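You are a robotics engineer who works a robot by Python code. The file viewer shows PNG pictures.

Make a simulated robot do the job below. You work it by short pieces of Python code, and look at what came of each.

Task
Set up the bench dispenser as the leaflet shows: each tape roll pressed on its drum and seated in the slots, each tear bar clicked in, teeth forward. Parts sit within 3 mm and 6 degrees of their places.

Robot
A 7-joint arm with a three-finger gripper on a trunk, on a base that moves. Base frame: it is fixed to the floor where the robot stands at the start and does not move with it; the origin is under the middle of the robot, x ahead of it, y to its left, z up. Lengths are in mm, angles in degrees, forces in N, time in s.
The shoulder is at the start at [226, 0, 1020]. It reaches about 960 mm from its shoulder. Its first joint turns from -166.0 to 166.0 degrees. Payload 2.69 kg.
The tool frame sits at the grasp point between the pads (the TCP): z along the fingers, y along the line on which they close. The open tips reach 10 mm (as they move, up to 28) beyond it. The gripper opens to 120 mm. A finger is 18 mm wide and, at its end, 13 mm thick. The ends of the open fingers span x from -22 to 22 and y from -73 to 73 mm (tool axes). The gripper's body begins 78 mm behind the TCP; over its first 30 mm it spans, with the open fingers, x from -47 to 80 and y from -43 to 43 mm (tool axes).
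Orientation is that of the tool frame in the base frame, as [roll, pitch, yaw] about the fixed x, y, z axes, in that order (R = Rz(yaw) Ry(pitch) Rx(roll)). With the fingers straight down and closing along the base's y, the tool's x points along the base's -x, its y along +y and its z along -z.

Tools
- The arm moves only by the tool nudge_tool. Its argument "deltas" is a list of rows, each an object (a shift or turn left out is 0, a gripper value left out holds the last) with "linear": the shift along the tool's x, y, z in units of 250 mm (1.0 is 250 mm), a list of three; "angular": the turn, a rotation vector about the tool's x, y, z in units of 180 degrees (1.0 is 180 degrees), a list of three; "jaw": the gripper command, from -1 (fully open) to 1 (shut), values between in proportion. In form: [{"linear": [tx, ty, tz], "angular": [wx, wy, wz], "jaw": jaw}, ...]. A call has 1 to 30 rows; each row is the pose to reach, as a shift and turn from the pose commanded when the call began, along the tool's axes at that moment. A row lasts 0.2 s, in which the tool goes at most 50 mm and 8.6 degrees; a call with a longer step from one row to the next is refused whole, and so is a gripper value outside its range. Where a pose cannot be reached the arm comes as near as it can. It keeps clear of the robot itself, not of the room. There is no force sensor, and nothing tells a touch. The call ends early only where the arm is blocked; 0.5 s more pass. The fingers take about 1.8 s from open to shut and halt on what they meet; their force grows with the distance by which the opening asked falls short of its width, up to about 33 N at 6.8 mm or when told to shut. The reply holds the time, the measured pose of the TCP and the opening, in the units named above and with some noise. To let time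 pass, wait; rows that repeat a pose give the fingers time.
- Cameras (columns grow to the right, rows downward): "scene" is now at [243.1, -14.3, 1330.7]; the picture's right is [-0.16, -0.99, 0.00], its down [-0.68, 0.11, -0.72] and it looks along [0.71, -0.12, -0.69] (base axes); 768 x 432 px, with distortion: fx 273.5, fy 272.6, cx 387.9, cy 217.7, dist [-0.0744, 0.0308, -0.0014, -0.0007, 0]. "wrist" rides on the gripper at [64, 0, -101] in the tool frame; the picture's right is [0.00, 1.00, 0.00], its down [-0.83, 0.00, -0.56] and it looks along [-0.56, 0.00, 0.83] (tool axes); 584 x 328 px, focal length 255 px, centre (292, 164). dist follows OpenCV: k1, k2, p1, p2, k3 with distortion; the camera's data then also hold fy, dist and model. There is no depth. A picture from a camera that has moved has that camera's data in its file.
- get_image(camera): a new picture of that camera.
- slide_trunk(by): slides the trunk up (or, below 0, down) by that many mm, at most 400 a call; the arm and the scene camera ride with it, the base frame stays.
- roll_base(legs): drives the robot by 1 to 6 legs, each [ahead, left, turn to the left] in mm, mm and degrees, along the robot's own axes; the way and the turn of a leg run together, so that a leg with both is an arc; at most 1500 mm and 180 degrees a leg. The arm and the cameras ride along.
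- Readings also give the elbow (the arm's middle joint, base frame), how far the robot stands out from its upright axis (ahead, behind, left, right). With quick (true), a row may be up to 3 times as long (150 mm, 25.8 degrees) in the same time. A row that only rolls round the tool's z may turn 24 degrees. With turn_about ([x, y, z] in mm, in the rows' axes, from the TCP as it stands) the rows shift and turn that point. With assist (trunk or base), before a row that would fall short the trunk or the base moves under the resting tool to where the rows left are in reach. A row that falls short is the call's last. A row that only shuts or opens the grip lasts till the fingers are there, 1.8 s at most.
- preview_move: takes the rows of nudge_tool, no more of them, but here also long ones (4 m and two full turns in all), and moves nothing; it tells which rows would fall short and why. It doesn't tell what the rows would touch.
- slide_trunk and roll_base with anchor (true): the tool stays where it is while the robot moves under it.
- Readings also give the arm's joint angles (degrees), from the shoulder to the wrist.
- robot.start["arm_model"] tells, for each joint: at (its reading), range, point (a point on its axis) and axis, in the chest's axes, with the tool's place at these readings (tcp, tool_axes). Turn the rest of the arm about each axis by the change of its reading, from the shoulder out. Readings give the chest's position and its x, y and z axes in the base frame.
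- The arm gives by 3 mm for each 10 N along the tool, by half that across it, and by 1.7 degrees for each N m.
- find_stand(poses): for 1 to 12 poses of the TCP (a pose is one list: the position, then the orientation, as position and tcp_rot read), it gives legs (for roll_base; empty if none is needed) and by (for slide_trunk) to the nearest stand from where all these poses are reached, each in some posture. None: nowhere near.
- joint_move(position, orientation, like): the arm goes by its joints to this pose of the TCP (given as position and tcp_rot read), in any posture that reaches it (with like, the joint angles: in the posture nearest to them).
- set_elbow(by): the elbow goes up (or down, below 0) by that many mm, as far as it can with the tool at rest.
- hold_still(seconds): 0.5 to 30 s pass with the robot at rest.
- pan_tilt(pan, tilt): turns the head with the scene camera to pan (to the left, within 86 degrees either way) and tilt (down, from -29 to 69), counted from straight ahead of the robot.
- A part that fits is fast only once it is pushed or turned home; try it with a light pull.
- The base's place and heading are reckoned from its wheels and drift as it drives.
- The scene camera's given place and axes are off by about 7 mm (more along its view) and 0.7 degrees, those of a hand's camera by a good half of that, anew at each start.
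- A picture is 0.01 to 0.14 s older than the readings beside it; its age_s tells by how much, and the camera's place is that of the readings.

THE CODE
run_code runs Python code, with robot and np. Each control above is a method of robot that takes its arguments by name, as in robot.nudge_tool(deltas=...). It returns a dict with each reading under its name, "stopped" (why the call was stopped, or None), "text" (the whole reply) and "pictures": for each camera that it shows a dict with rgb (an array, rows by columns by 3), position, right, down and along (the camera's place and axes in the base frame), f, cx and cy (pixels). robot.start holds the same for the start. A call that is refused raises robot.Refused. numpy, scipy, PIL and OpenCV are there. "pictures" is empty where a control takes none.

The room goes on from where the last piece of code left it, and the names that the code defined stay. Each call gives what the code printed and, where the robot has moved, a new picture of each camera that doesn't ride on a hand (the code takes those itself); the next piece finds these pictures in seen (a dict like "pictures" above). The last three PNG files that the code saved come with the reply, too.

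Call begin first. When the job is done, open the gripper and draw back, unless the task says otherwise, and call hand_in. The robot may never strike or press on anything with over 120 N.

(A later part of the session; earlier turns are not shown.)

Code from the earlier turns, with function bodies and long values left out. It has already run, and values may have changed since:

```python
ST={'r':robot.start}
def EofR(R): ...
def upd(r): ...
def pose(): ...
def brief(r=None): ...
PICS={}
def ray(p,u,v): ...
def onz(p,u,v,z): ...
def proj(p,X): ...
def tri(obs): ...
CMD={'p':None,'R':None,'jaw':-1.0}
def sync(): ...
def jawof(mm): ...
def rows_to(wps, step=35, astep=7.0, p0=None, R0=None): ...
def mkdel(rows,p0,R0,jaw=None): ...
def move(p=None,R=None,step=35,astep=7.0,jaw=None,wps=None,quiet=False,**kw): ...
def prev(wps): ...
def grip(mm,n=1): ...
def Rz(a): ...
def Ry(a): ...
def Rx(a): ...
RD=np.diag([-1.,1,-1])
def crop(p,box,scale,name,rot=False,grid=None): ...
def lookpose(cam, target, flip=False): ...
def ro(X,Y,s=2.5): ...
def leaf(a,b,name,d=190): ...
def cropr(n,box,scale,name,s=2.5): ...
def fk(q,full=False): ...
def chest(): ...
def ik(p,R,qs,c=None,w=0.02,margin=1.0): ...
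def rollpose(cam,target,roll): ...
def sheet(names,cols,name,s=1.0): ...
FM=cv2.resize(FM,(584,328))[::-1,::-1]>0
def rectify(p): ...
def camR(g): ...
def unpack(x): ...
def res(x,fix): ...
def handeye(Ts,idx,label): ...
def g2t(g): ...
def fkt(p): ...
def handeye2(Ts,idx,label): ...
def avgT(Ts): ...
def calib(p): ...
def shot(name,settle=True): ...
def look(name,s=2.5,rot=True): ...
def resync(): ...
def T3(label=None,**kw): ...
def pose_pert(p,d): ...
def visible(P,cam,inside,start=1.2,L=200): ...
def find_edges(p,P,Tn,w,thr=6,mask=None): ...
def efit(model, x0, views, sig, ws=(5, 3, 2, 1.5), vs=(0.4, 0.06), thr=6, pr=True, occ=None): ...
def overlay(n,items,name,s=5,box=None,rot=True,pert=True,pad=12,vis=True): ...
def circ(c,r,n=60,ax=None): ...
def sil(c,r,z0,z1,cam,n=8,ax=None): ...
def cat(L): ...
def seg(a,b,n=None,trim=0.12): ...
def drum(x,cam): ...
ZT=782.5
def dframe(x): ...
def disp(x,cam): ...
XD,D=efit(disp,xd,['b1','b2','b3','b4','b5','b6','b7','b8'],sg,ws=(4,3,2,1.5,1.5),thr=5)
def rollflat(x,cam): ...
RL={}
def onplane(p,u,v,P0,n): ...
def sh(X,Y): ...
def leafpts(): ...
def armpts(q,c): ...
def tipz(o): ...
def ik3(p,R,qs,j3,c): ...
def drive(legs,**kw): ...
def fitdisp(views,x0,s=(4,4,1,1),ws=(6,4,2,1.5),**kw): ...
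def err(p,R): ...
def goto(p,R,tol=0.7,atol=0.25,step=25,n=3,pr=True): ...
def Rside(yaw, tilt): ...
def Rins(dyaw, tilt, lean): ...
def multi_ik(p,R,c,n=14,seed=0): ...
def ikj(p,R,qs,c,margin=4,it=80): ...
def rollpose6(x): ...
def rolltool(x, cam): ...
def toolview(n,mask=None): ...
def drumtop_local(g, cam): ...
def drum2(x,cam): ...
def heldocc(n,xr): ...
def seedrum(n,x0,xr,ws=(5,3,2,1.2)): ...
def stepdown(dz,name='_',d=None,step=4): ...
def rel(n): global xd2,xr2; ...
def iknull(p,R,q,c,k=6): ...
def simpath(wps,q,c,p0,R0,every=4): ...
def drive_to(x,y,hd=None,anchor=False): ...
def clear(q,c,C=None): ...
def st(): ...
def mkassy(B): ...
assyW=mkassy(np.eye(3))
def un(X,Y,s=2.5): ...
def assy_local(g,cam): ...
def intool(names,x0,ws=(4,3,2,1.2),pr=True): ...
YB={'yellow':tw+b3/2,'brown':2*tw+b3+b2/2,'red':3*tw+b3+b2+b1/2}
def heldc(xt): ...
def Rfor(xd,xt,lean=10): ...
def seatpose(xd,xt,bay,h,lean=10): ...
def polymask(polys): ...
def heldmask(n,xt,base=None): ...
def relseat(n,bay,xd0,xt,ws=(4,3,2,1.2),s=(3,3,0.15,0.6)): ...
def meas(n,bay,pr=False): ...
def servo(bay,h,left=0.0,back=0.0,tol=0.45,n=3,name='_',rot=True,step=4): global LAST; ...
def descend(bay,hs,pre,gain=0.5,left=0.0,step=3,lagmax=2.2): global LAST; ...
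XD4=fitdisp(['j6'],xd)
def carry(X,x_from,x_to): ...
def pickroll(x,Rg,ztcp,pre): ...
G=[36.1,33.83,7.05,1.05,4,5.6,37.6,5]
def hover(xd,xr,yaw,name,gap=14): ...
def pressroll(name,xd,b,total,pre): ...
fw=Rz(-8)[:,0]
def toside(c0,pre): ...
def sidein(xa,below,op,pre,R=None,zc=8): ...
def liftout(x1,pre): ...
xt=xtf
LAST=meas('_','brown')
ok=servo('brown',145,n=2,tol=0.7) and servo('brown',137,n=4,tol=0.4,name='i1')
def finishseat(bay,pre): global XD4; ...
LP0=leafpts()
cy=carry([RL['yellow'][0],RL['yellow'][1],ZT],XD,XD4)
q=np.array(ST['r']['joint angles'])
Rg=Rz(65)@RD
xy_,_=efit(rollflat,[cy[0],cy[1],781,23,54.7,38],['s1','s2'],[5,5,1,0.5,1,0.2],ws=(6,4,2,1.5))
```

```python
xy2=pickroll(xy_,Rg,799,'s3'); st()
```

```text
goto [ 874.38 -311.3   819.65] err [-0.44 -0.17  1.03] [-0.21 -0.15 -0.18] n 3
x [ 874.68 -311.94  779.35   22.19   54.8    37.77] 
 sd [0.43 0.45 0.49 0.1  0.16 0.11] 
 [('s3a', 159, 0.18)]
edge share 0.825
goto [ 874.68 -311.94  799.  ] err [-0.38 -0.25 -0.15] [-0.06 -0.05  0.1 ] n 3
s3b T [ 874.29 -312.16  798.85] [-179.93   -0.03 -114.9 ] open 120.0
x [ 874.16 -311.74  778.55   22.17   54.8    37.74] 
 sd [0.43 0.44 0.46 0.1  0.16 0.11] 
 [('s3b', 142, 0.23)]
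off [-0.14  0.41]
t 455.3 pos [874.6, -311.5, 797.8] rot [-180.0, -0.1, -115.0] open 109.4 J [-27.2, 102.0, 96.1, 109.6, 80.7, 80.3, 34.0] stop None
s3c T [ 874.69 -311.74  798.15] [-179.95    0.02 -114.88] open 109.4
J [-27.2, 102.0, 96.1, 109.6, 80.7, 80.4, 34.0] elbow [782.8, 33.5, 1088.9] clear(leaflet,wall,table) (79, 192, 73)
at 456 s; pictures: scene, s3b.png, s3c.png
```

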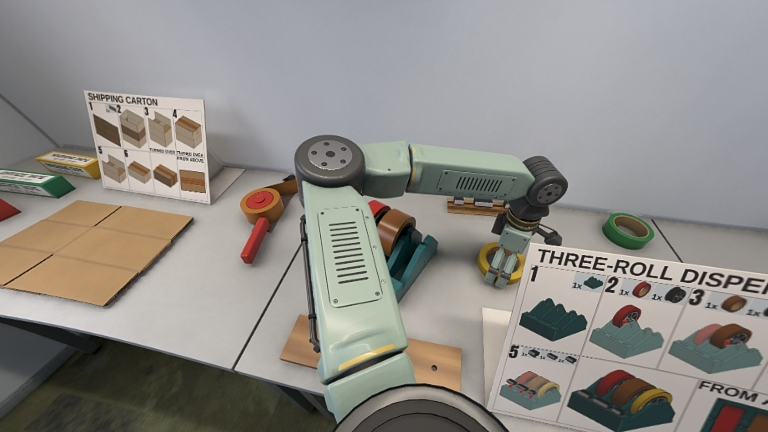

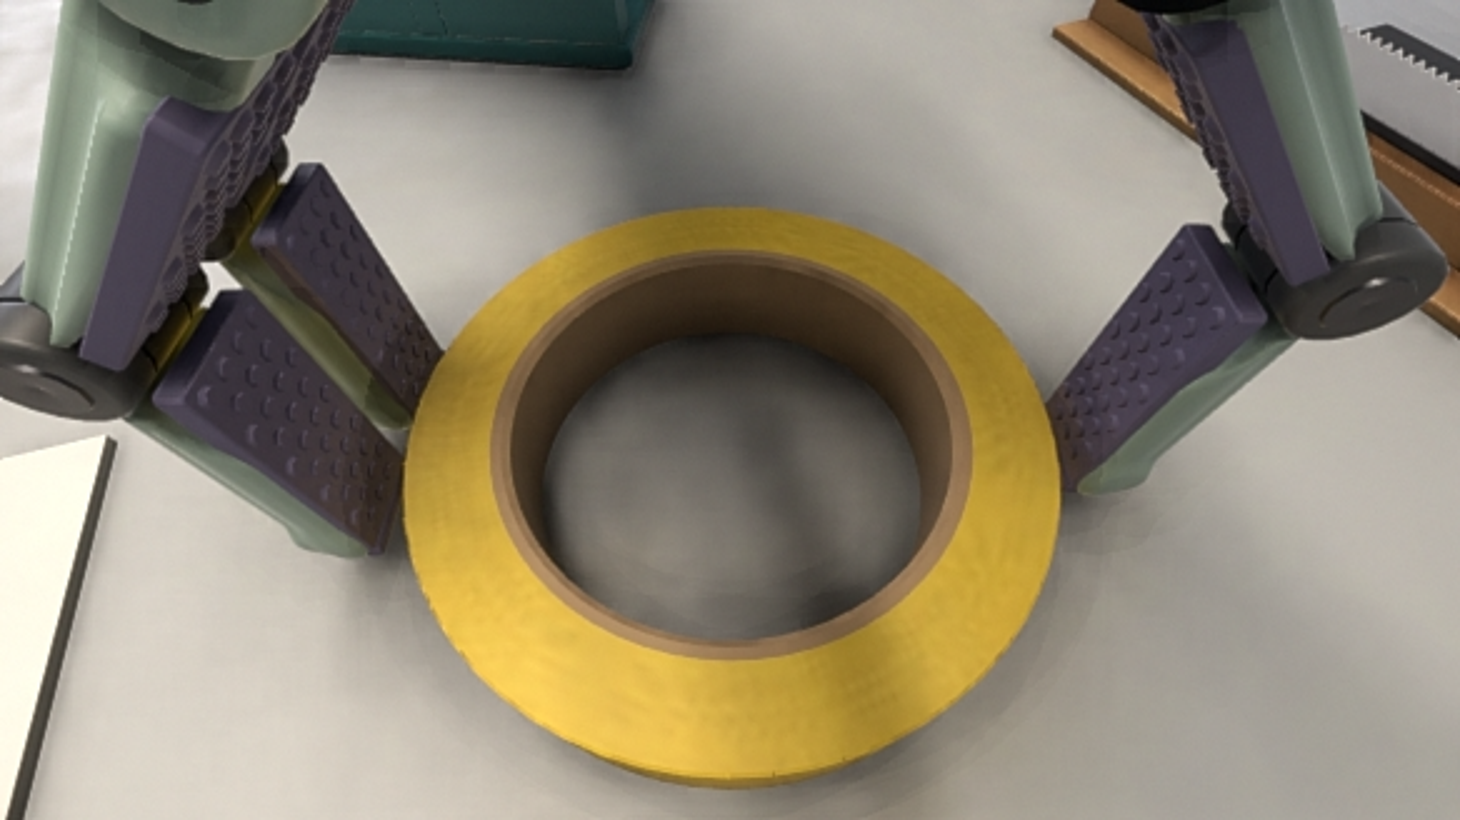

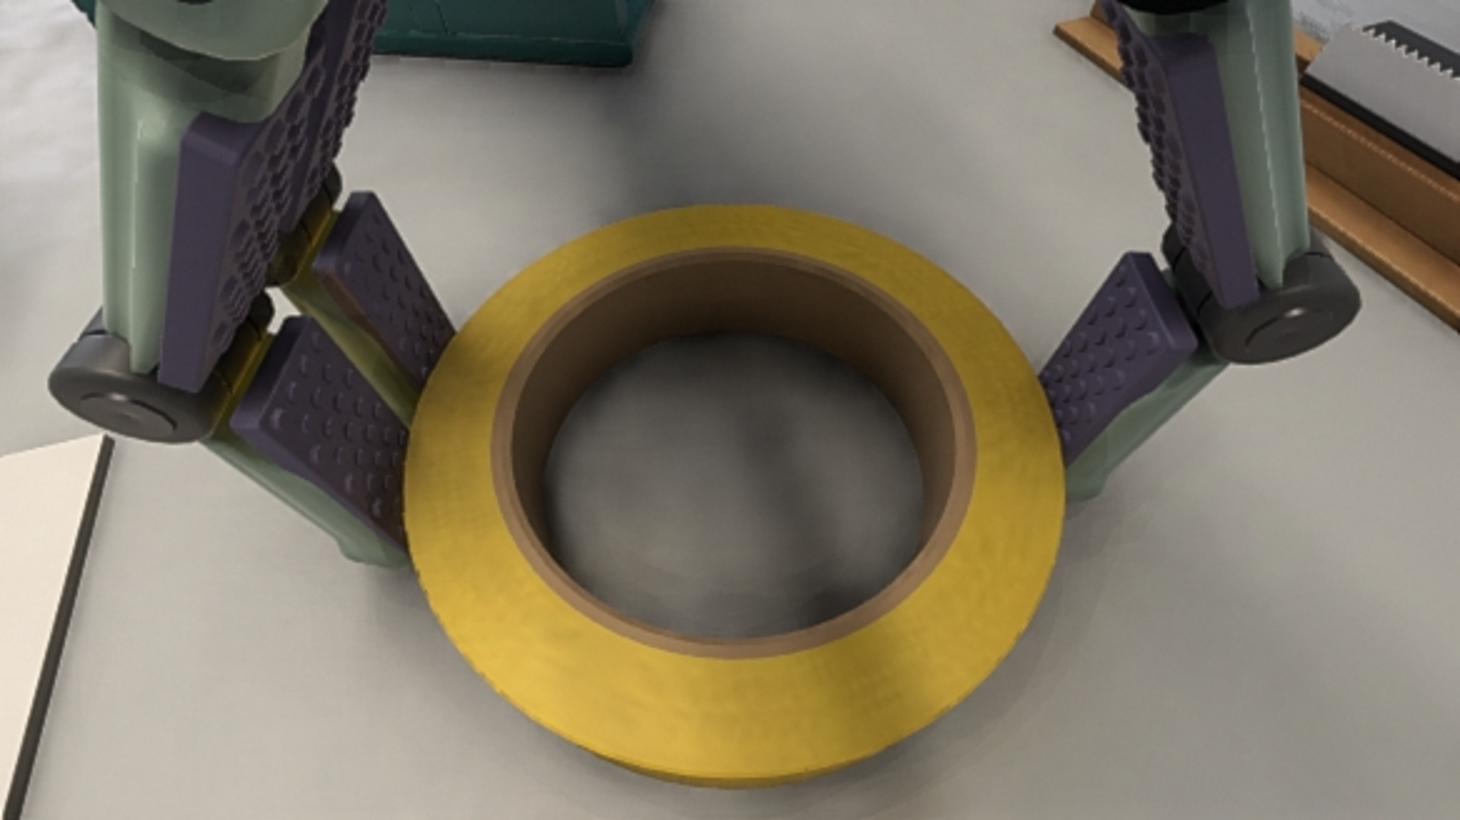

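```python
p=resync(); brief(); print(ST['r']['robot x, y, heading'])
if 108<p['open']<111 and abs(p['T'][0][2]-798)<5:
    move(CMD['p']+[0,0,30],step=8,quiet=True)
    move(wps=[([880,-305,990],Rg),([860,-20,1010],Rz(40)@RD)],step=25); st()
look('s4')
```

```text
t 456.4 pos [874.5, -311.5, 797.8] rot [-180.0, -0.1, -115.0] open 109.4 J [-27.2, 102.0, 96.1, 109.6, 80.7, 80.3, 34.0] stop None
[229.0, -91.8, -0.2]
t 461.8 pos [859.8, -18.6, 1012.2] rot [-179.8, 0.0, -140.0] open 109.4 J [-70.4, 108.5, 66.8, 109.8, 64.0, 103.9, 93.5] stop None
J [-70.4, 108.5, 66.8, 109.8, 64.0, 103.9, 93.5] elbow [598.6, 211.9, 1141.6] clear(leaflet,wall,table) (167, 247, 192)
s4 T [ 859.39  -18.91 1011.55] [-179.88    0.   -139.95] open 109.4
at 462 s; pictures: scene, s4.png
```

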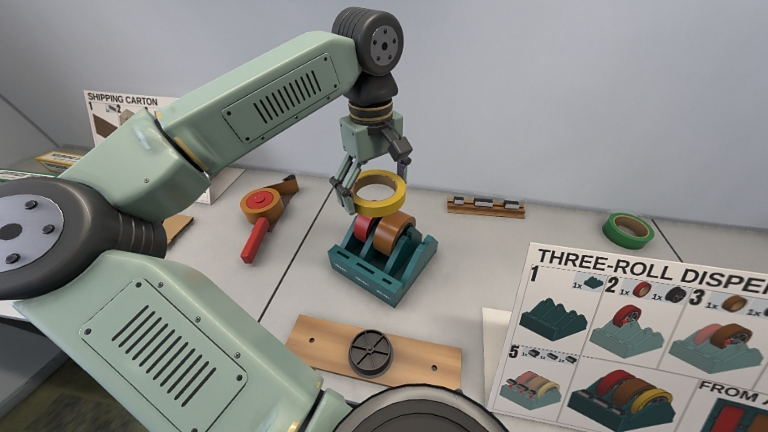

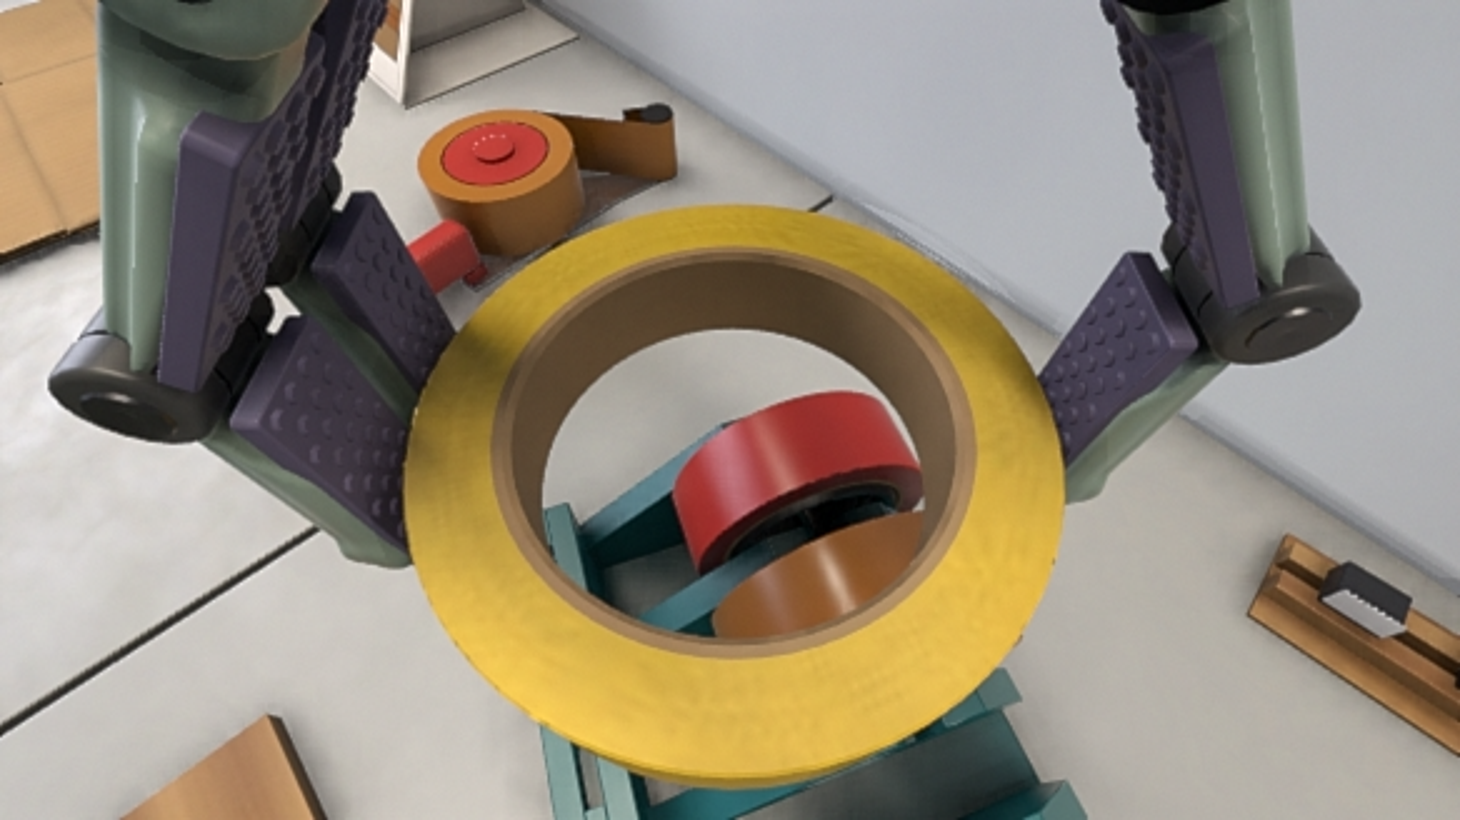

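```python
drive_to(0,-100); st()
upd(robot.pan_tilt(pan=0,tilt=45))
Rp=Rz(-8)@RD
move([615,-130,925],Rp); look('t0'); st()
resync(); move([622,-20,905],Rp); look('t1'); st()
xr,_=efit(rolltool,[0,0,-3,0,0,23.3,54.85,38.0,41.2],[toolview('s4'),toolview('t0'),toolview('t1')],[3,3,3,2,2,1,0.1,0.2,0.5],ws=(5,3,2,1.5),vs=(0.01,0.001))
```

```text
base [2.3, -103.3, 0.3] None [634.4, -24.4, 1010.3] [-179.9, 0.0, -139.8]
J [-70.3, 108.5, 66.9, 109.8, 64.0, 103.9, 93.4] elbow [369.4, 202.8, 1145.7] clear(leaflet,wall,table) (198, 471, 288)
t 468.5 pos [614.7, -130.0, 925.5] rot [180.0, 0.0, 172.2] open 109.4 J [-58.8, 102.9, 73.7, 121.4, 70.4, 96.8, 122.3] stop None
t0 T [ 614.74 -130.18  925.52] [179.94  -0.01 172.33] open 109.4
J [-58.8, 102.9, 73.8, 121.4, 70.5, 96.7, 122.3] elbow [438.6, 179.7, 1107.8] clear(leaflet,wall,table) (89, 474, 202)
t 470.8 pos [623.9, -22.3, 903.8] rot [-179.9, 0.0, 171.8] open 109.4 J [-72.1, 97.8, 75.0, 119.8, 75.7, 99.0, 138.6] stop None
t1 T [623.69 -21.68 904.1 ] [179.93  -0.04 171.86] open 109.4
J [-72.0, 97.8, 75.0, 119.8, 75.7, 99.0, 138.5] elbow [372.2, 227.4, 1074.1] clear(leaflet,wall,table) (177, 480, 181)
x [-0.54 -0.07 -3.   -0.04  0.13 23.28 54.87 37.91 40.96] 
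 sd [0.11 0.04 0.17 0.08 0.09 0.17 0.09 0.1  0.08] 
 [('t_s4', 251, 0.18), ('t_t0', 255, 0.13), ('t_t1', 256, 0.13)]
at 471 s; pictures: scene, t0.png, t1.png
```

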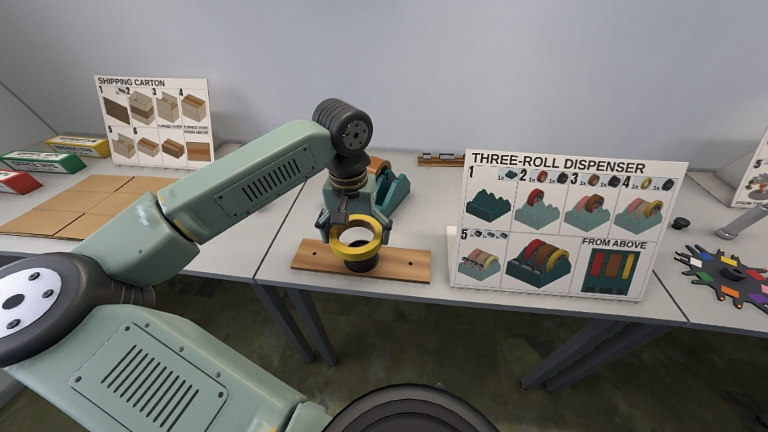

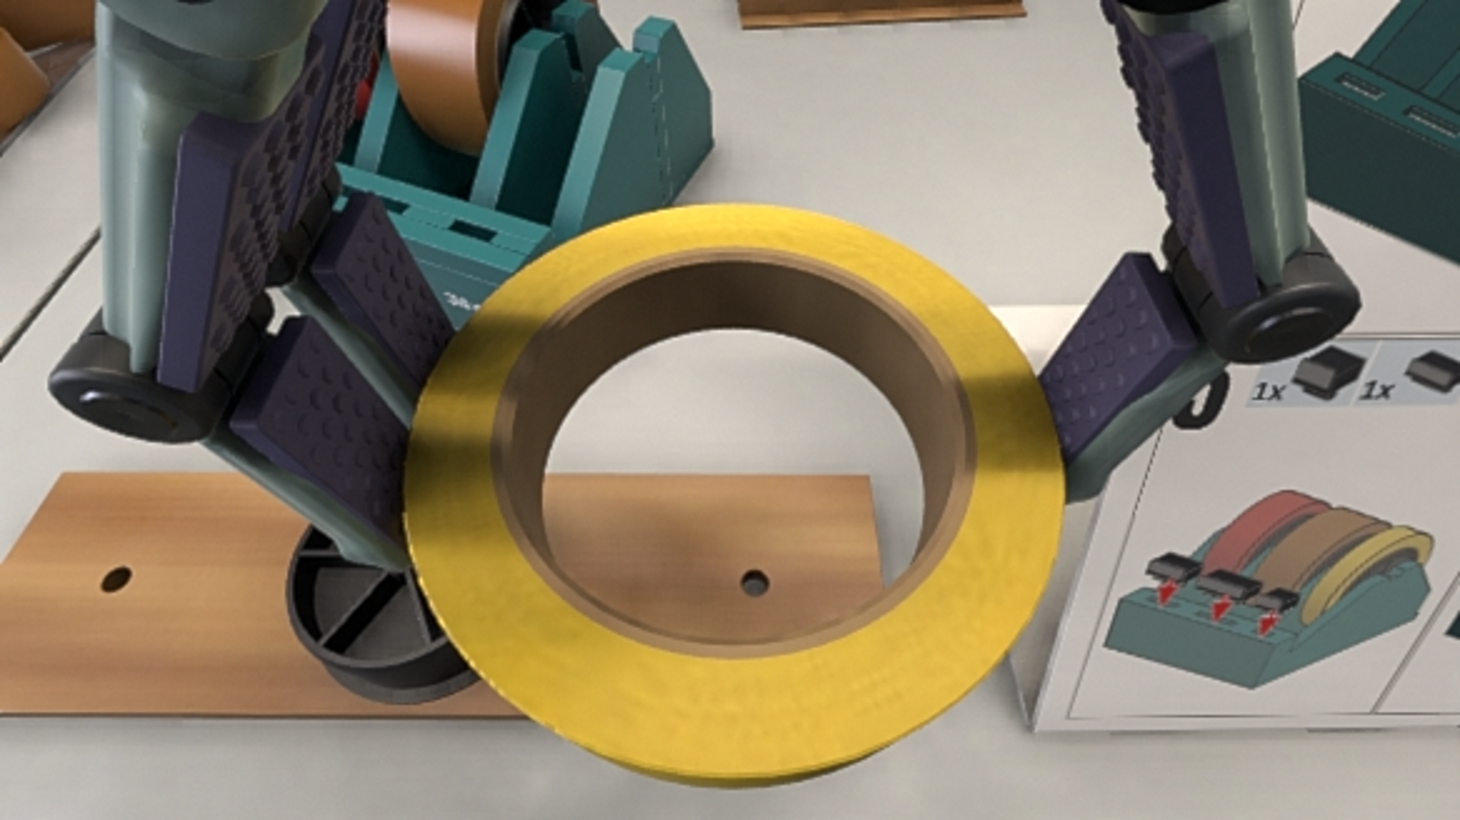

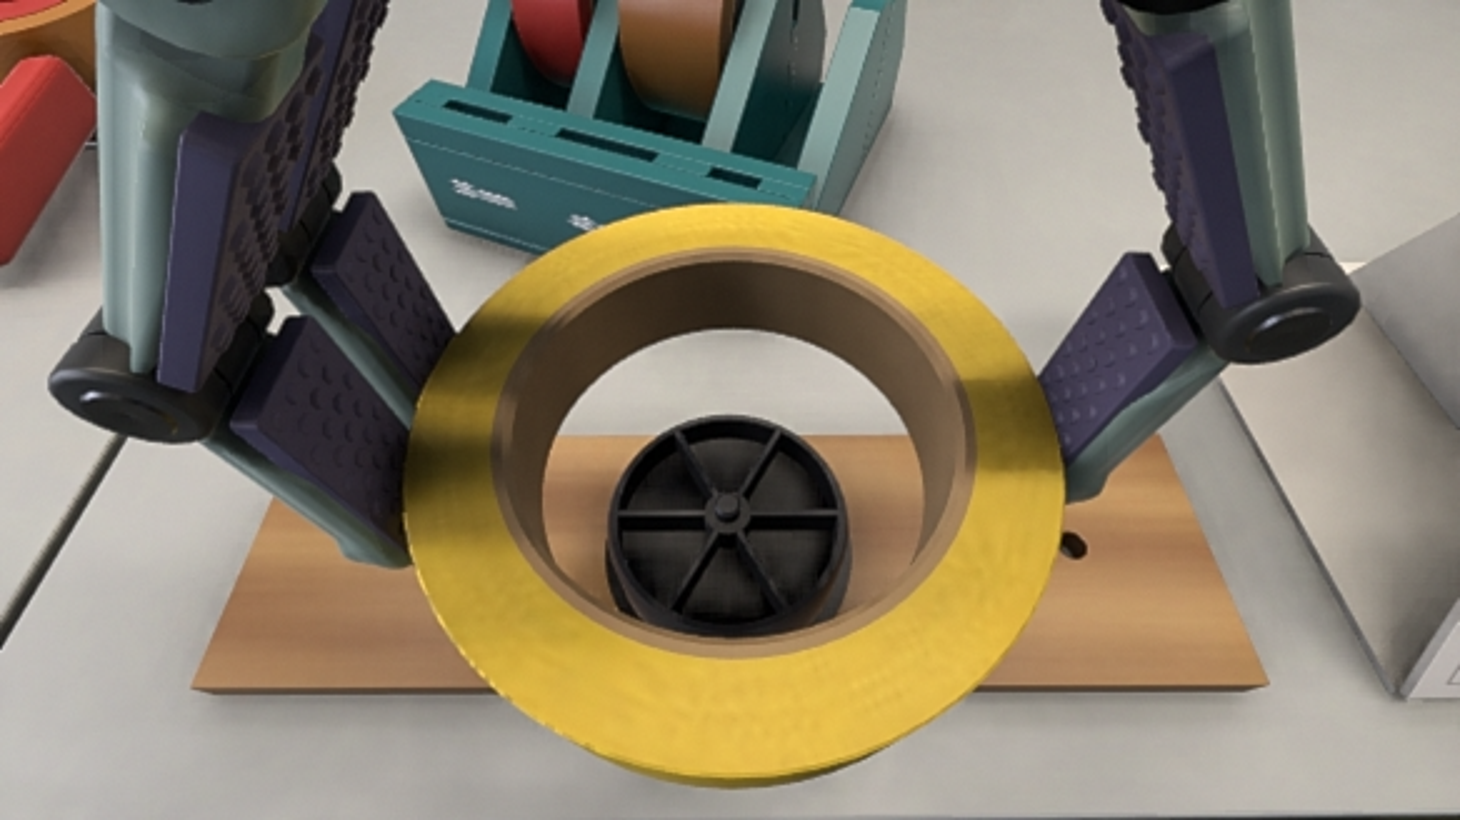

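```python
s0=onz(PICS['t1'],*ro(727,505),823); print(s0)
xd,b=seedrum('t1',[s0[0],s0[1],817.5,82],xr,ws=(5,3,2,1.2))
xd,b=hover(xd,xr,-8,'t2')
if np.linalg.norm((xd[:3]-b)[:2])<1.8:
    p=pressroll('t2',xd,b,(b[2]-xd[2])+25.3,'u')
    if p is not None:
        xr2=xr.copy(); xd2=xd.copy(); rel('up'); zc=p['T'][0][2]; cM=xd2[:3].copy()
        move([CMD['p'][0],CMD['p'][1],zc+3.5],step=2,quiet=True); p=look('uq'); rel('uq')
```

```text
[646.06 -23.01 823.  ]
x [645.98 -23.21 817.79  82.53  36.1   33.83   7.05   1.05   4.     5.6
  37.6    5.  ] 
 sd [0.23 0.1  0.47 0.29 0.   0.   0.   0.   0.   0.   0.   0.  ] 
 [('t1', 147, 0.17)]
roll bottom [624.16 -21.78 883.82] axis [-0.15  0.13] drum top [645.98 -23.21 817.79] -> offset [ 21.82  -1.43 -66.03]
goto [645.46 -23.07 852.07] err [-0.26  1.51  0.86] [ 0.1  -0.1   0.27] n 3
t2 T [645.4  -21.69 852.66] [179.92   0.23 172.27] open 109.4
J [-70.1, 94.4, 81.6, 118.3, 82.4, 95.1, 139.1] elbow [383.8, 223.4, 1049.7] clear(leaflet,wall,table) (166, 460, 129)
x [646.01 -23.28 817.98  82.64  36.1   33.83   7.05   1.05   4.     5.6
  37.6    5.  ] 
 sd [0.23 0.09 0.35 0.27 0.   0.   0.   0.   0.   0.   0.   0.  ] 
 [('t2', 109, 0.2)]
roll bottom [645.96 -21.79 832.38] axis [0.11 0.1 ] drum top [646.01 -23.28 817.98] -> offset [  0.05  -1.5  -14.4 ]
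cmd [645.45 -23.18 840.66] meas-cmd [-0.66 -0.53  0.04] rot [-0.02  0.04 -0.  ] open 109.4
cmd [645.45 -23.18 832.66] meas-cmd [-1.39 -0.29  1.03] rot [0.01 0.   0.01] open 109.4
cmd [645.45 -23.18 825.31] meas-cmd [-0.07 -0.48  0.73] rot [ 0.01 -0.   -0.01] open 109.4
cmd [645.45 -23.18 817.96] meas-cmd [ 0.01 -0.21  0.94] rot [-0.    0.   -0.03] open 109.4
cmd [645.45 -23.18 814.96] meas-cmd [-0.02  0.05  0.75] rot [0.01 0.02 0.01] open 109.4
cmd [645.45 -23.18 811.96] meas-cmd [-0.16  0.06  2.1 ] rot [-0.01  0.04 -0.02] open 109.4
cmd [645.45 -23.18 808.96] meas-cmd [1.06 0.8  4.17] rot [-0.14  0.04 -0.  ] open 109.4
cmd [645.45 -23.18 805.96] meas-cmd [0.87 1.22 6.72] rot [-0.13 -0.2   0.05] open 109.4
cmd [645.45 -23.18 802.96] meas-cmd [0.67 1.09 9.03] rot [-0.02 -0.35  0.01] open 109.4
travel 40.66515588736968 of 39.69885847560276
up roll in tool [-0.72  0.03 -3.34  0.23  0.74] roll top [646.8  -22.17 815.35] drum top - roll top [-0.05  0.    2.1 ]
uq T [645.43 -23.59 816.52] [-179.98    0.09  172.28] open 109.4
uq roll in tool [-0.67  0.03 -3.3   0.23  0.5 ] roll top [646.09 -23.65 819.82] drum top - roll top [ 0.03 -0.03  1.92]
at 490 s; pictures: scene, t2.png, uq.png
```

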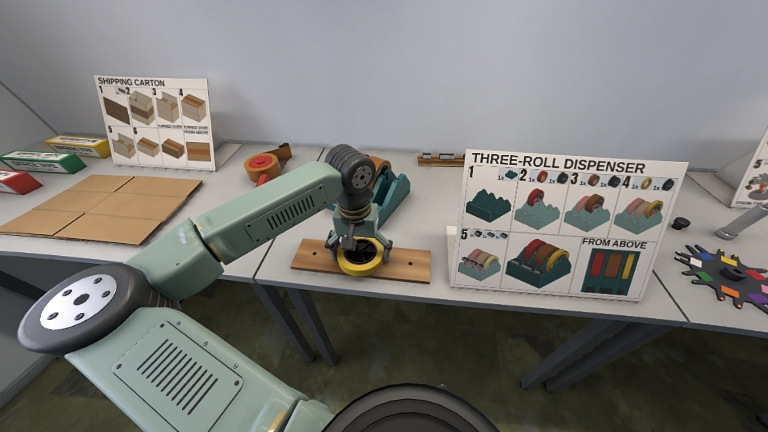

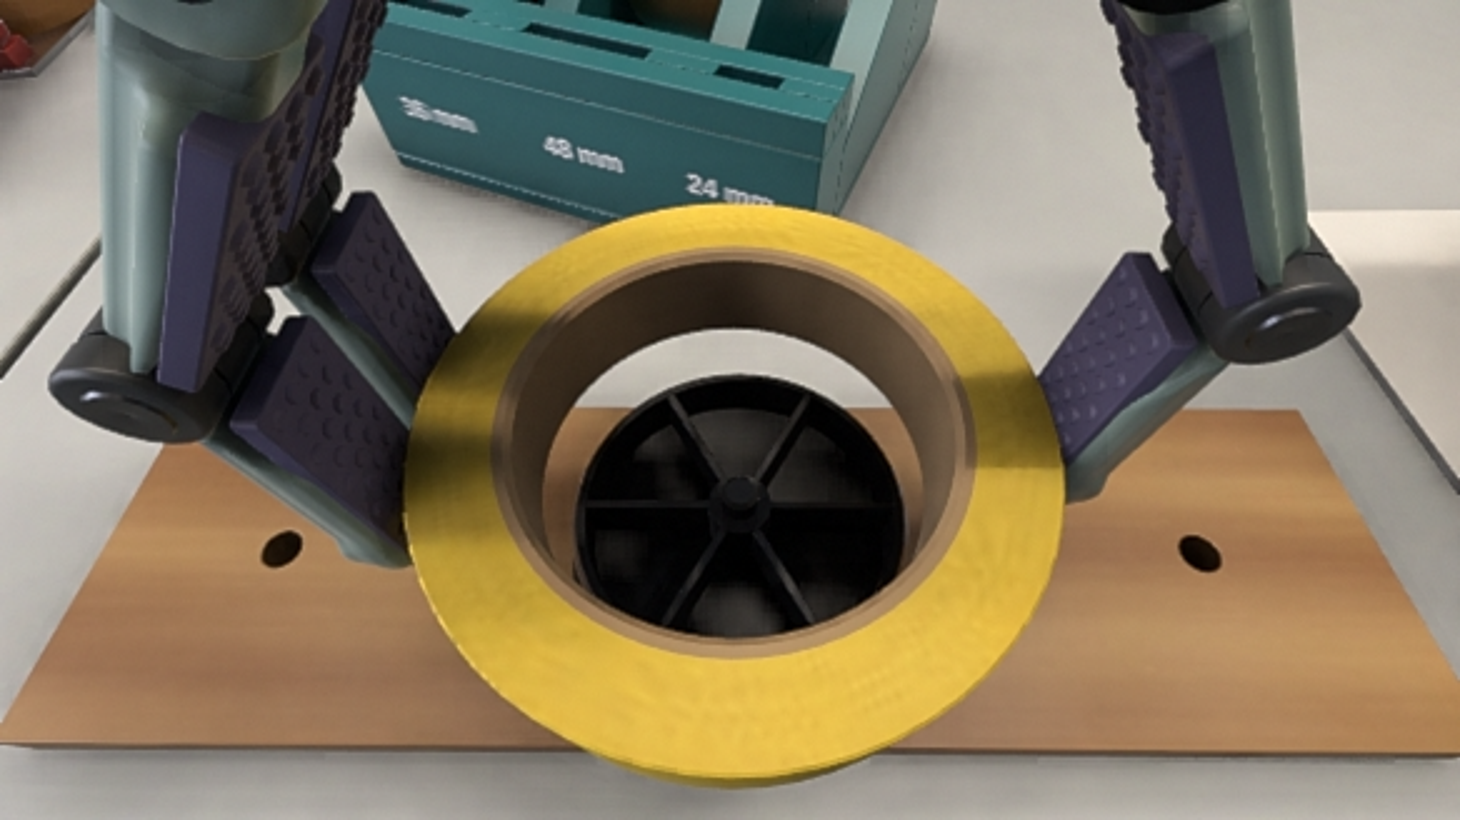

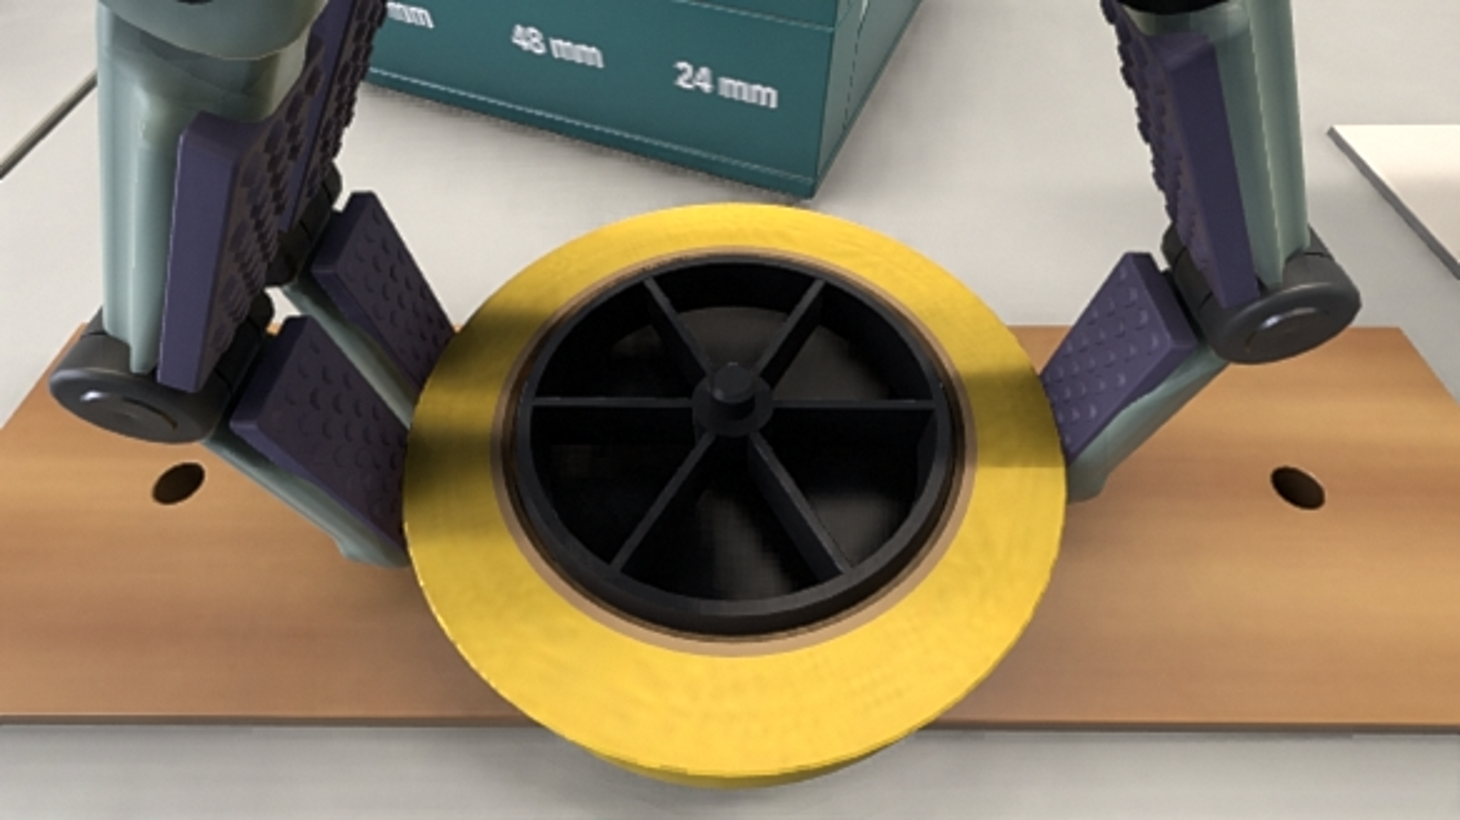

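```python
def hole(x,cam):
    P,Tn=circ(np.array(x[:3]),x[3],24); return P,Tn,None
for n in ['t0','t1','t2','uq']: PICS[n]['mask']=np.zeros_like(FM)
h0=T3('holeR',t0=(755,583),t1=(1073,546),t2=(1200,553),uq=(1298,488))
hR,D=efit(hole,list(h0)+[5],['t0','t2','uq'],[2,2,2,1],ws=(3,2,1.2))
h0=T3('holeL',t0=(117,579),t2=(281,549),uq=(178,483))
hL,D=efit(hole,list(h0)+[5],['t0','t2','uq'],[2,2,2,1],ws=(3,2,1.2))
print('mid',(hR+hL)/2,'drum',cM)
```

```text
holeR [ 630.33 -140.35  790.96] [0.3 0.2 0.2 0.5]
x [ 630.34 -140.34  791.01    4.93] 
 sd [0.36 0.53 0.73 0.07] 
 [('t0', 24, 0.08), ('t2', 24, 0.04), ('uq', 24, 0.1)]
holeL [662.13  94.52 788.82] [0.5 0.5 0.7]
x [662.03  94.24 788.94   4.91] 
 sd [0.73 1.07 1.27 0.09] 
 [('t0', 24, 0.14), ('t2', 24, 0.04), ('uq', 24, 0.09)]
mid [646.18 -23.05 789.97   4.92] drum [646.76 -22.16 817.45]
at 490 s; pictures: none, as the robot has not moved
```

```python
hR2,D=efit(hole,[hR[0],hR[1],789.9,4.93],['t0','t2','uq'],[2,2,0.3,0],ws=(2,1.2))
move(CMD['p']+[0,0,14],step=5,quiet=True); resync()
c,A=rollpose6(xr2); hb=c+A[:,2]*26; Rq=Rz(-14)@RD@A.T
tg=hR2[:3]-Rq@hb; print(tg)
goto(tg+[0,0,18],Rq,tol=2); goto(tg+[0,0,9],Rq,tol=0.5,n=4,step=4); st()
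for dz in (4,3,3):
    p=stepdown(dz,'v1',step=1.5)
    if p['T'][0][2]-CMD['p'][2]>2.5: break
print('tcp z',p['T'][0][2],'expected',tg[2]); look('v1'); rel('v1')
```

```text
x [ 630.61 -140.9   790.04    4.93] 
 sd [0.3  0.37 0.28 0.  ] 
 [('t0', 24, 0.13), ('t2', 24, 0.04), ('uq', 24, 0.14)]
[ 629.98 -140.76  812.73]
goto [ 629.98 -140.76  830.73] err [ 0.25 -0.65  0.65] [-0.04 -0.12  0.08] n 2
goto [ 629.98 -140.76  821.73] err [ 0.56 -0.84 -0.52] [-0.06 -0.11  0.07] n 4
J [-56.0, 93.8, 85.7, 123.4, 85.1, 91.2, 126.7] elbow [454.6, 175.4, 1042.9] clear(leaflet,wall,table) (45, 460, 97)
cmd [ 630.54 -141.6   817.21] meas-cmd [-0.16  1.65  0.  ] rot [0.   0.01 0.03] open 109.4
cmd [ 630.54 -141.6   814.21] meas-cmd [ 0.43  1.68 -0.16] rot [0.01 0.01 0.03] open 109.4
cmd [ 630.54 -141.6   811.21] meas-cmd [-0.34  0.34  1.65] rot [-0.03  0.09  0.03] open 109.4
tcp z 812.8685284029146 expected 812.7346857614131
v1 T [ 630.25 -141.4   812.87] [179.88   0.56 166.1 ] open 109.4
v1 roll in tool [-0.71  0.03 -3.25  0.18  0.76] roll top [ 630.91 -141.54  816.13] drum top - roll top [ 0.03 -0.02  2.06]
at 503 s; pictures: scene, v1.png
```

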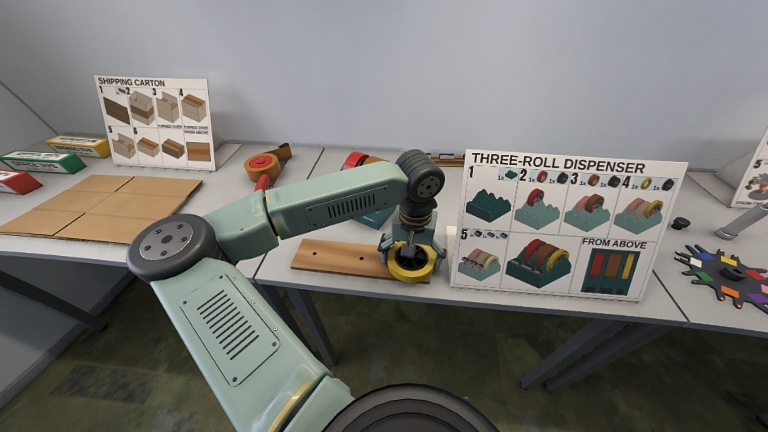

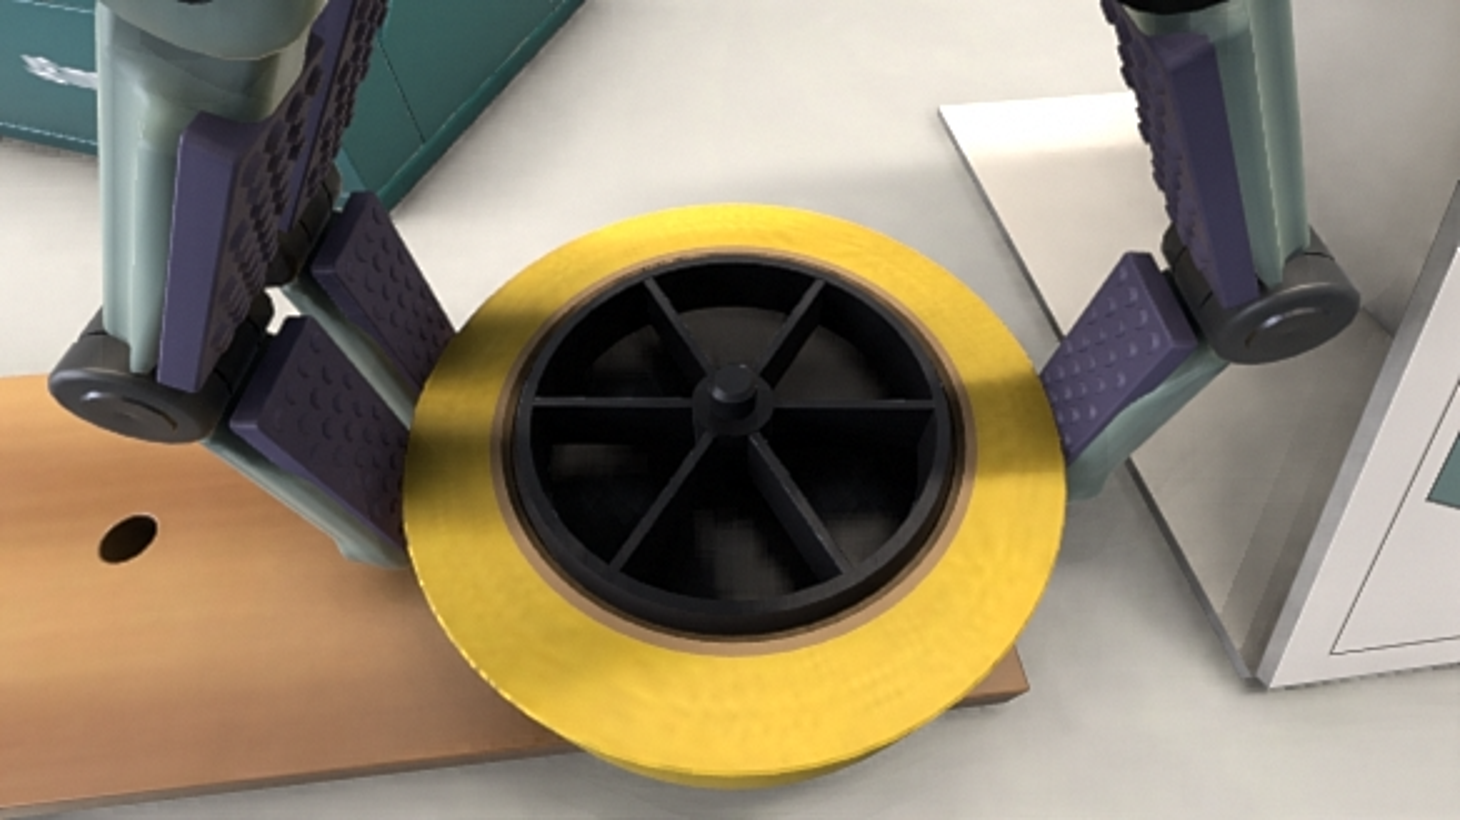

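```python
c0=xd2[:3].copy(); sp=xd2[3]; print(c0,sp)
grip(120,2)
move(CMD['p']+[0,0,60],step=15); resync()
move(wps=[([580,-100,950],Rz(10)@RD),([520,-80,980],Rz(60)@RD)]); resync()
drive_to(-15,-420,anchor=True); st()
drive_to(-15,-420,45,anchor=True); st()
drive_to(-20,-550,anchor=True); st()
upd(robot.pan_tilt(pan=-10,tilt=45))
toside(c0,'w')
```

```text
[ 630.94 -141.56  818.19] 80.12046723569878
t 503.6 pos [629.9, -142.6, 811.3] rot [179.3, 0.4, 166.0] open 119.9 J [-55.8, 93.5, 87.0, 123.5, 86.2, 90.8, 126.4] stop None
t 504.8 pos [629.6, -141.7, 872.0] rot [179.3, 0.5, 166.0] open 119.9 J [-55.9, 97.6, 79.8, 122.2, 78.9, 94.7, 126.8] stop None
t 508.1 pos [520.0, -80.5, 978.9] rot [-179.8, 0.1, -120.0] open 119.9 J [-79.9, 112.3, 61.3, 132.7, 54.5, 93.9, 60.4] stop None
base [-17.4, -412.7, 0.2] None [520.9, -75.4, 979.9] [179.9, -0.1, -120.1]
J [-99.3, 98.9, 67.1, 103.4, 75.2, 109.8, 111.8] elbow [182.3, -60.5, 1084.8] clear(leaflet,wall,table) (204, 576, 258)
base [-12.9, -419.6, 44.3] None [525.0, -78.8, 979.9] [-180.0, -0.3, -120.5]
J [-42.0, 109.1, 71.6, 111.2, 65.0, 99.1, 90.5] elbow [201.9, 69.3, 1141.4] clear(leaflet,wall,table) (200, 572, 258)
base [-18.1, -551.6, 44.7] None [527.3, -81.2, 980.6] [-180.0, -0.3, -120.5]
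J [-45.6, 106.1, 74.6, 95.9, 71.7, 103.1, 110.3] elbow [179.5, -49.4, 1122.4] clear(leaflet,wall,table) (197, 569, 257)
every row is in reach
t 533.8 pos [561.0, -130.6, 897.0] rot [-179.9, -60.0, -8.1] open 119.9 J [-74.7, 84.8, 88.0, 131.2, 98.4, 35.1, -6.6] stop None
w1 T [ 560.89 -130.66  897.6 ] [179.88 -60.01  -7.82] open 119.9
J [-74.7, 84.8, 87.9, 131.1, 98.3, 35.2, -6.6] elbow [2.3, -65.1, 987.0] clear(leaflet,wall,table) (158, 606, 142)
t 536.3 pos [564.4, -132.9, 864.7] rot [-178.8, -80.0, -9.2] open 119.9 J [-81.9, 70.9, 101.1, 130.2, 99.5, 14.4, 12.5] stop None
w2 T [ 563.08 -131.96  865.28] [-179.39  -80.03   -8.61] open 119.9
J [-81.9, 70.9, 101.1, 130.2, 99.5, 14.5, 12.5] elbow [-27.3, -100.2, 894.0] clear(leaflet,wall,table) (136, 641, 93)
at 537 s; pictures: scene, w1.png, w2.png
```

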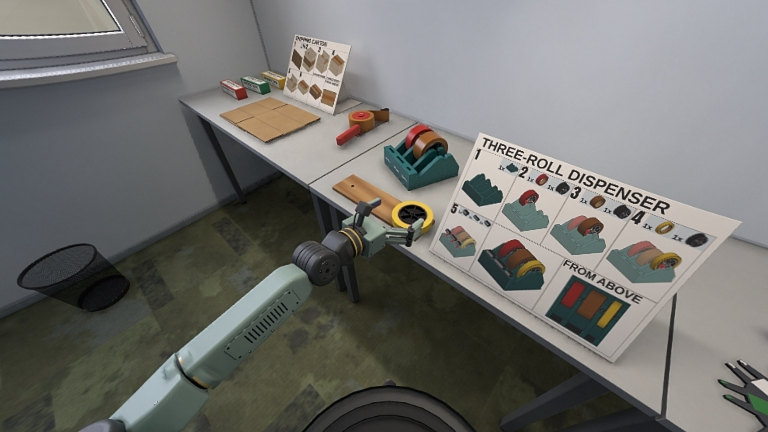

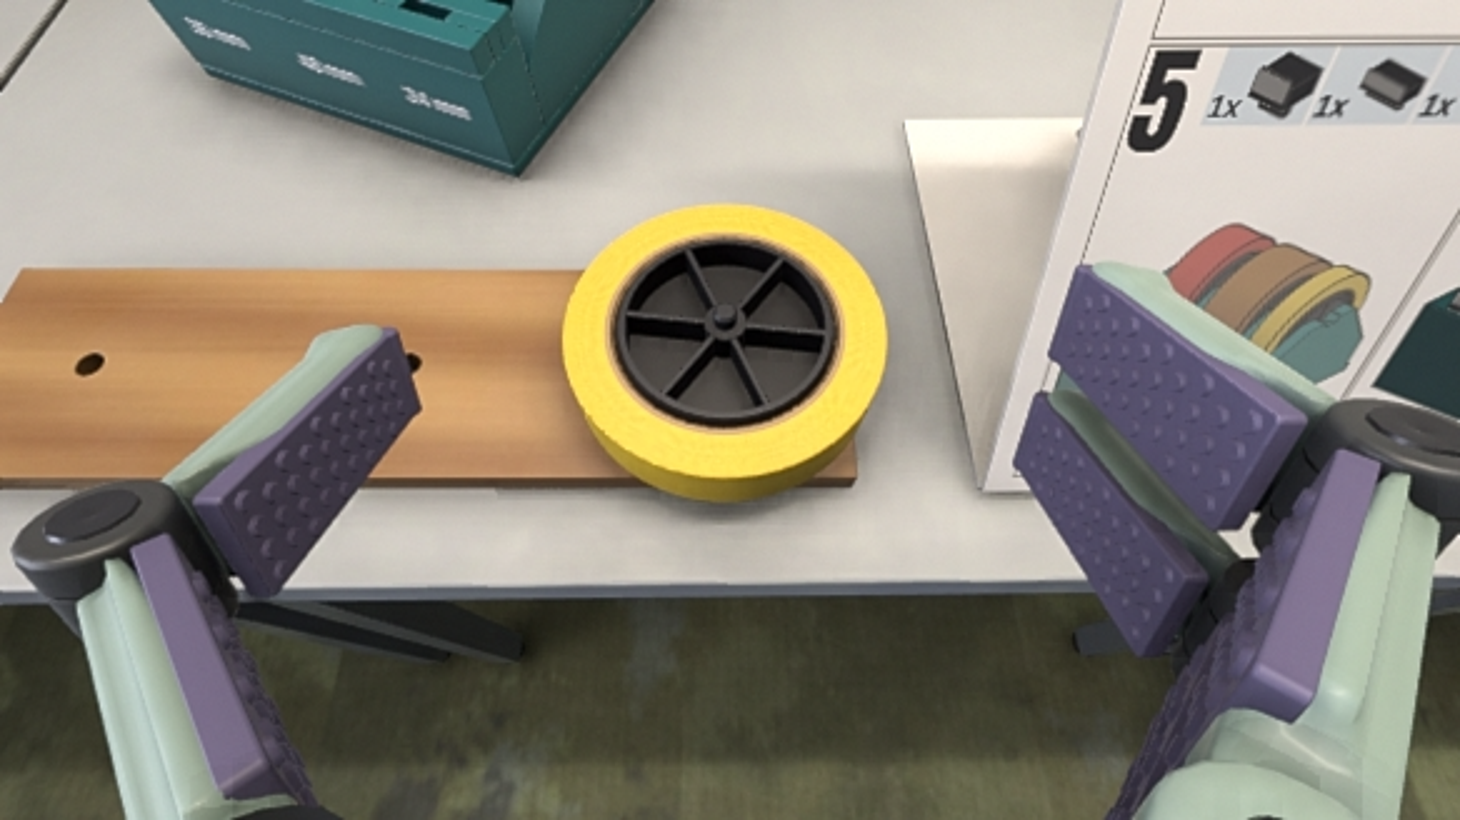

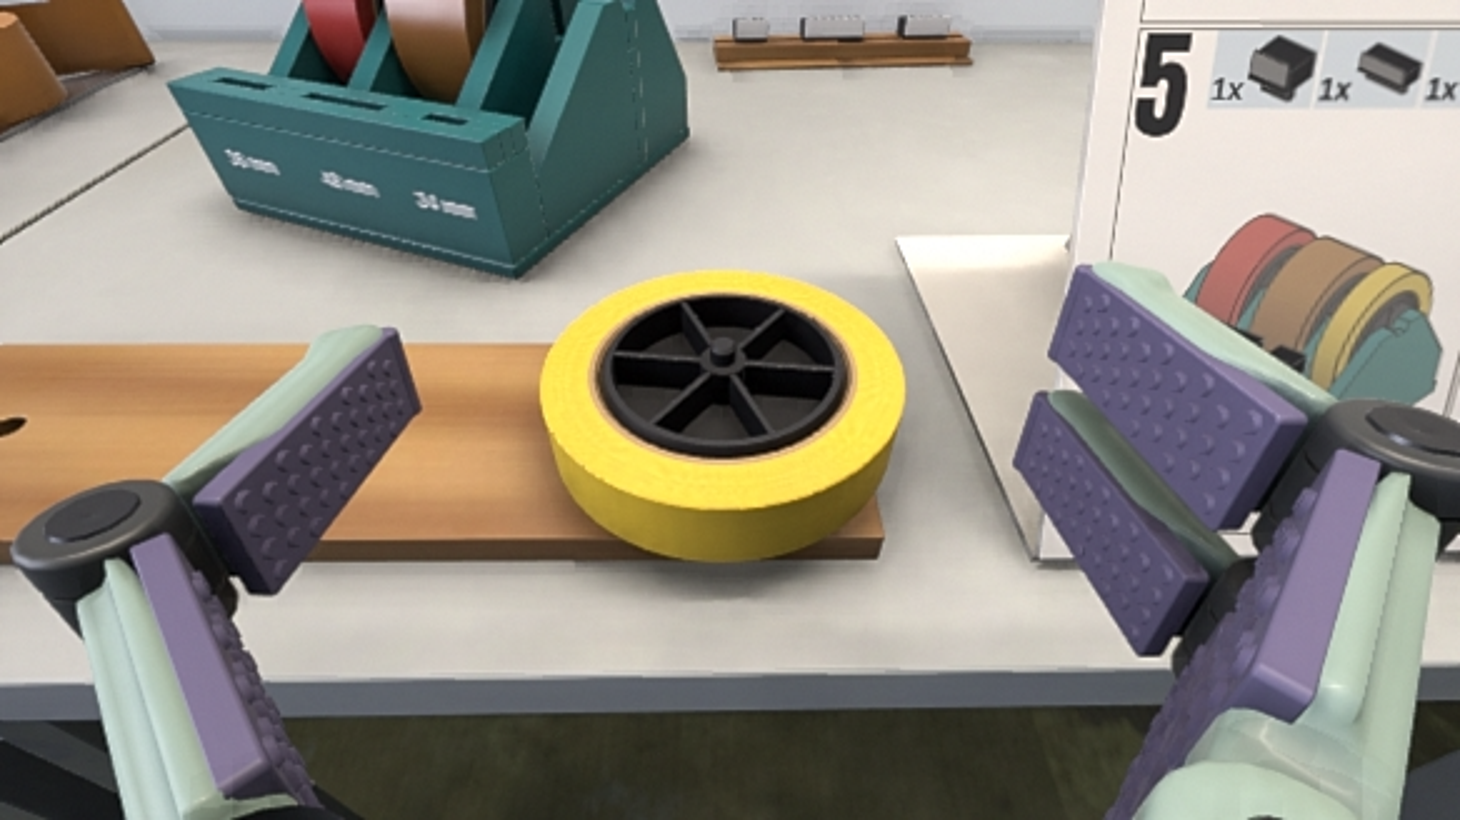

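```python
GY=np.array([2.0,23.8,54.85,41.0]+G); GY[5]=33.75
s0,e=tri([('w1',*un(725,313)),('w2',*un(723,346))]); print(s0,e)
xa,D=efit(assyW,np.r_[s0[0],s0[1],818,0,0,77,GY],['w1','w2'],[4,4,3,0.3,0.3,4,0.3,0.3,0.1,0.1]+[0]*8,ws=(5,3,2,1.2),thr=4)
cn=onz(PICS['w2'],*un(884,538),xa[2]-28); print('board corner top',cn,'bottom',onplane(PICS['w2'],*un(879,558),cn,fw))
zt_=onplane(PICS['w2'],*un(879,558),cn,fw)[2]
print('edge dist',(xa[:3]-onz(PICS['w2'],*un(730,672),zt_))@fw,'leaflet lateral',(onz(PICS['w2'],*un(1036,560),zt_+3)-xa[:3])@Rz(-8)[:,1])
below=xa[2]-(zt_+5+24.3-1.4); print('below',below)
if 8<below<12: x1=sidein(xa,below,117,'w',zc=7)
```

```text
[ 628.9  -139.73  824.97] [0.2315229287433475, 0.2315229287433538]
x [ 630.79 -140.04  817.36   -0.18    0.15   75.94    1.99   23.68   54.93
   40.85   36.1    33.75    7.05    1.05    4.      5.6    37.6     5.  ] 
 sd [0.37 0.33 0.39 0.15 0.13 0.24 0.13 0.22 0.08 0.08 0.   0.   0.   0.
 0.   0.   0.   0.  ] 
 [('w1', 311, 0.14), ('w2', 308, 0.16)]
board corner top [ 580.32 -179.94  789.36] bottom [ 580.27 -180.24  779.19]
edge dist 78.78932592434197 leaflet lateral -91.69448238782671
below 10.26640352204447
t 537.4 pos [564.3, -132.7, 864.7] rot [-178.9, -80.0, -9.1] open 116.7 J [-81.9, 70.9, 101.1, 130.2, 99.5, 14.4, 12.5] stop None
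target [ 623.97 -139.08  808.3 ]
goto [ 580.08 -132.91  828.12] err [-0.46  0.08  0.59] [ 0.12 -0.22 -0.13] n 3
x [ 630.9  -140.62  818.8    -0.1     0.11   75.83    1.99   23.68   54.93
   40.85   36.1    33.75    7.05    1.05    4.      5.6    37.6     5.  ] 
 sd [0.13 0.06 0.12 0.13 0.12 0.3  0.   0.   0.   0.   0.   0.   0.   0.
 0.   0.   0.   0.  ] 
 [('w3', 302, 0.19)]
goto [ 604.52 -136.63  815.5 ] err [ 0.42 -0.63 -0.48] [-0.22  0.22 -0.16] n 3
goto [ 624.02 -139.37  809.03] err [0.39 0.41 1.8 ] [ 0.06  0.24 -0.05] n 3
w4 T [ 624.41 -138.92  810.83] [-179.81  -79.75   -8.24] open 116.7
J [-72.8, 59.7, 101.4, 121.0, 111.7, 17.0, 10.1] elbow [34.6, -107.7, 827.7] clear(leaflet,wall,table) (74, 579, 11)
x [ 630.8  -140.25  819.     -0.17    0.03   75.88    1.99   23.68   54.93
   40.85   36.1    33.75    7.05    1.05    4.      5.6    37.6     5.  ] 
 sd [0.07 0.05 0.09 0.11 0.1  0.21 0.   0.   0.   0.   0.   0.   0.   0.
 0.   0.   0.   0.  ] 
 [('w4', 280, 0.26)]
grip point in tool [-0.9   0.43  6.78]
at 550 s; pictures: scene, w4.png
```

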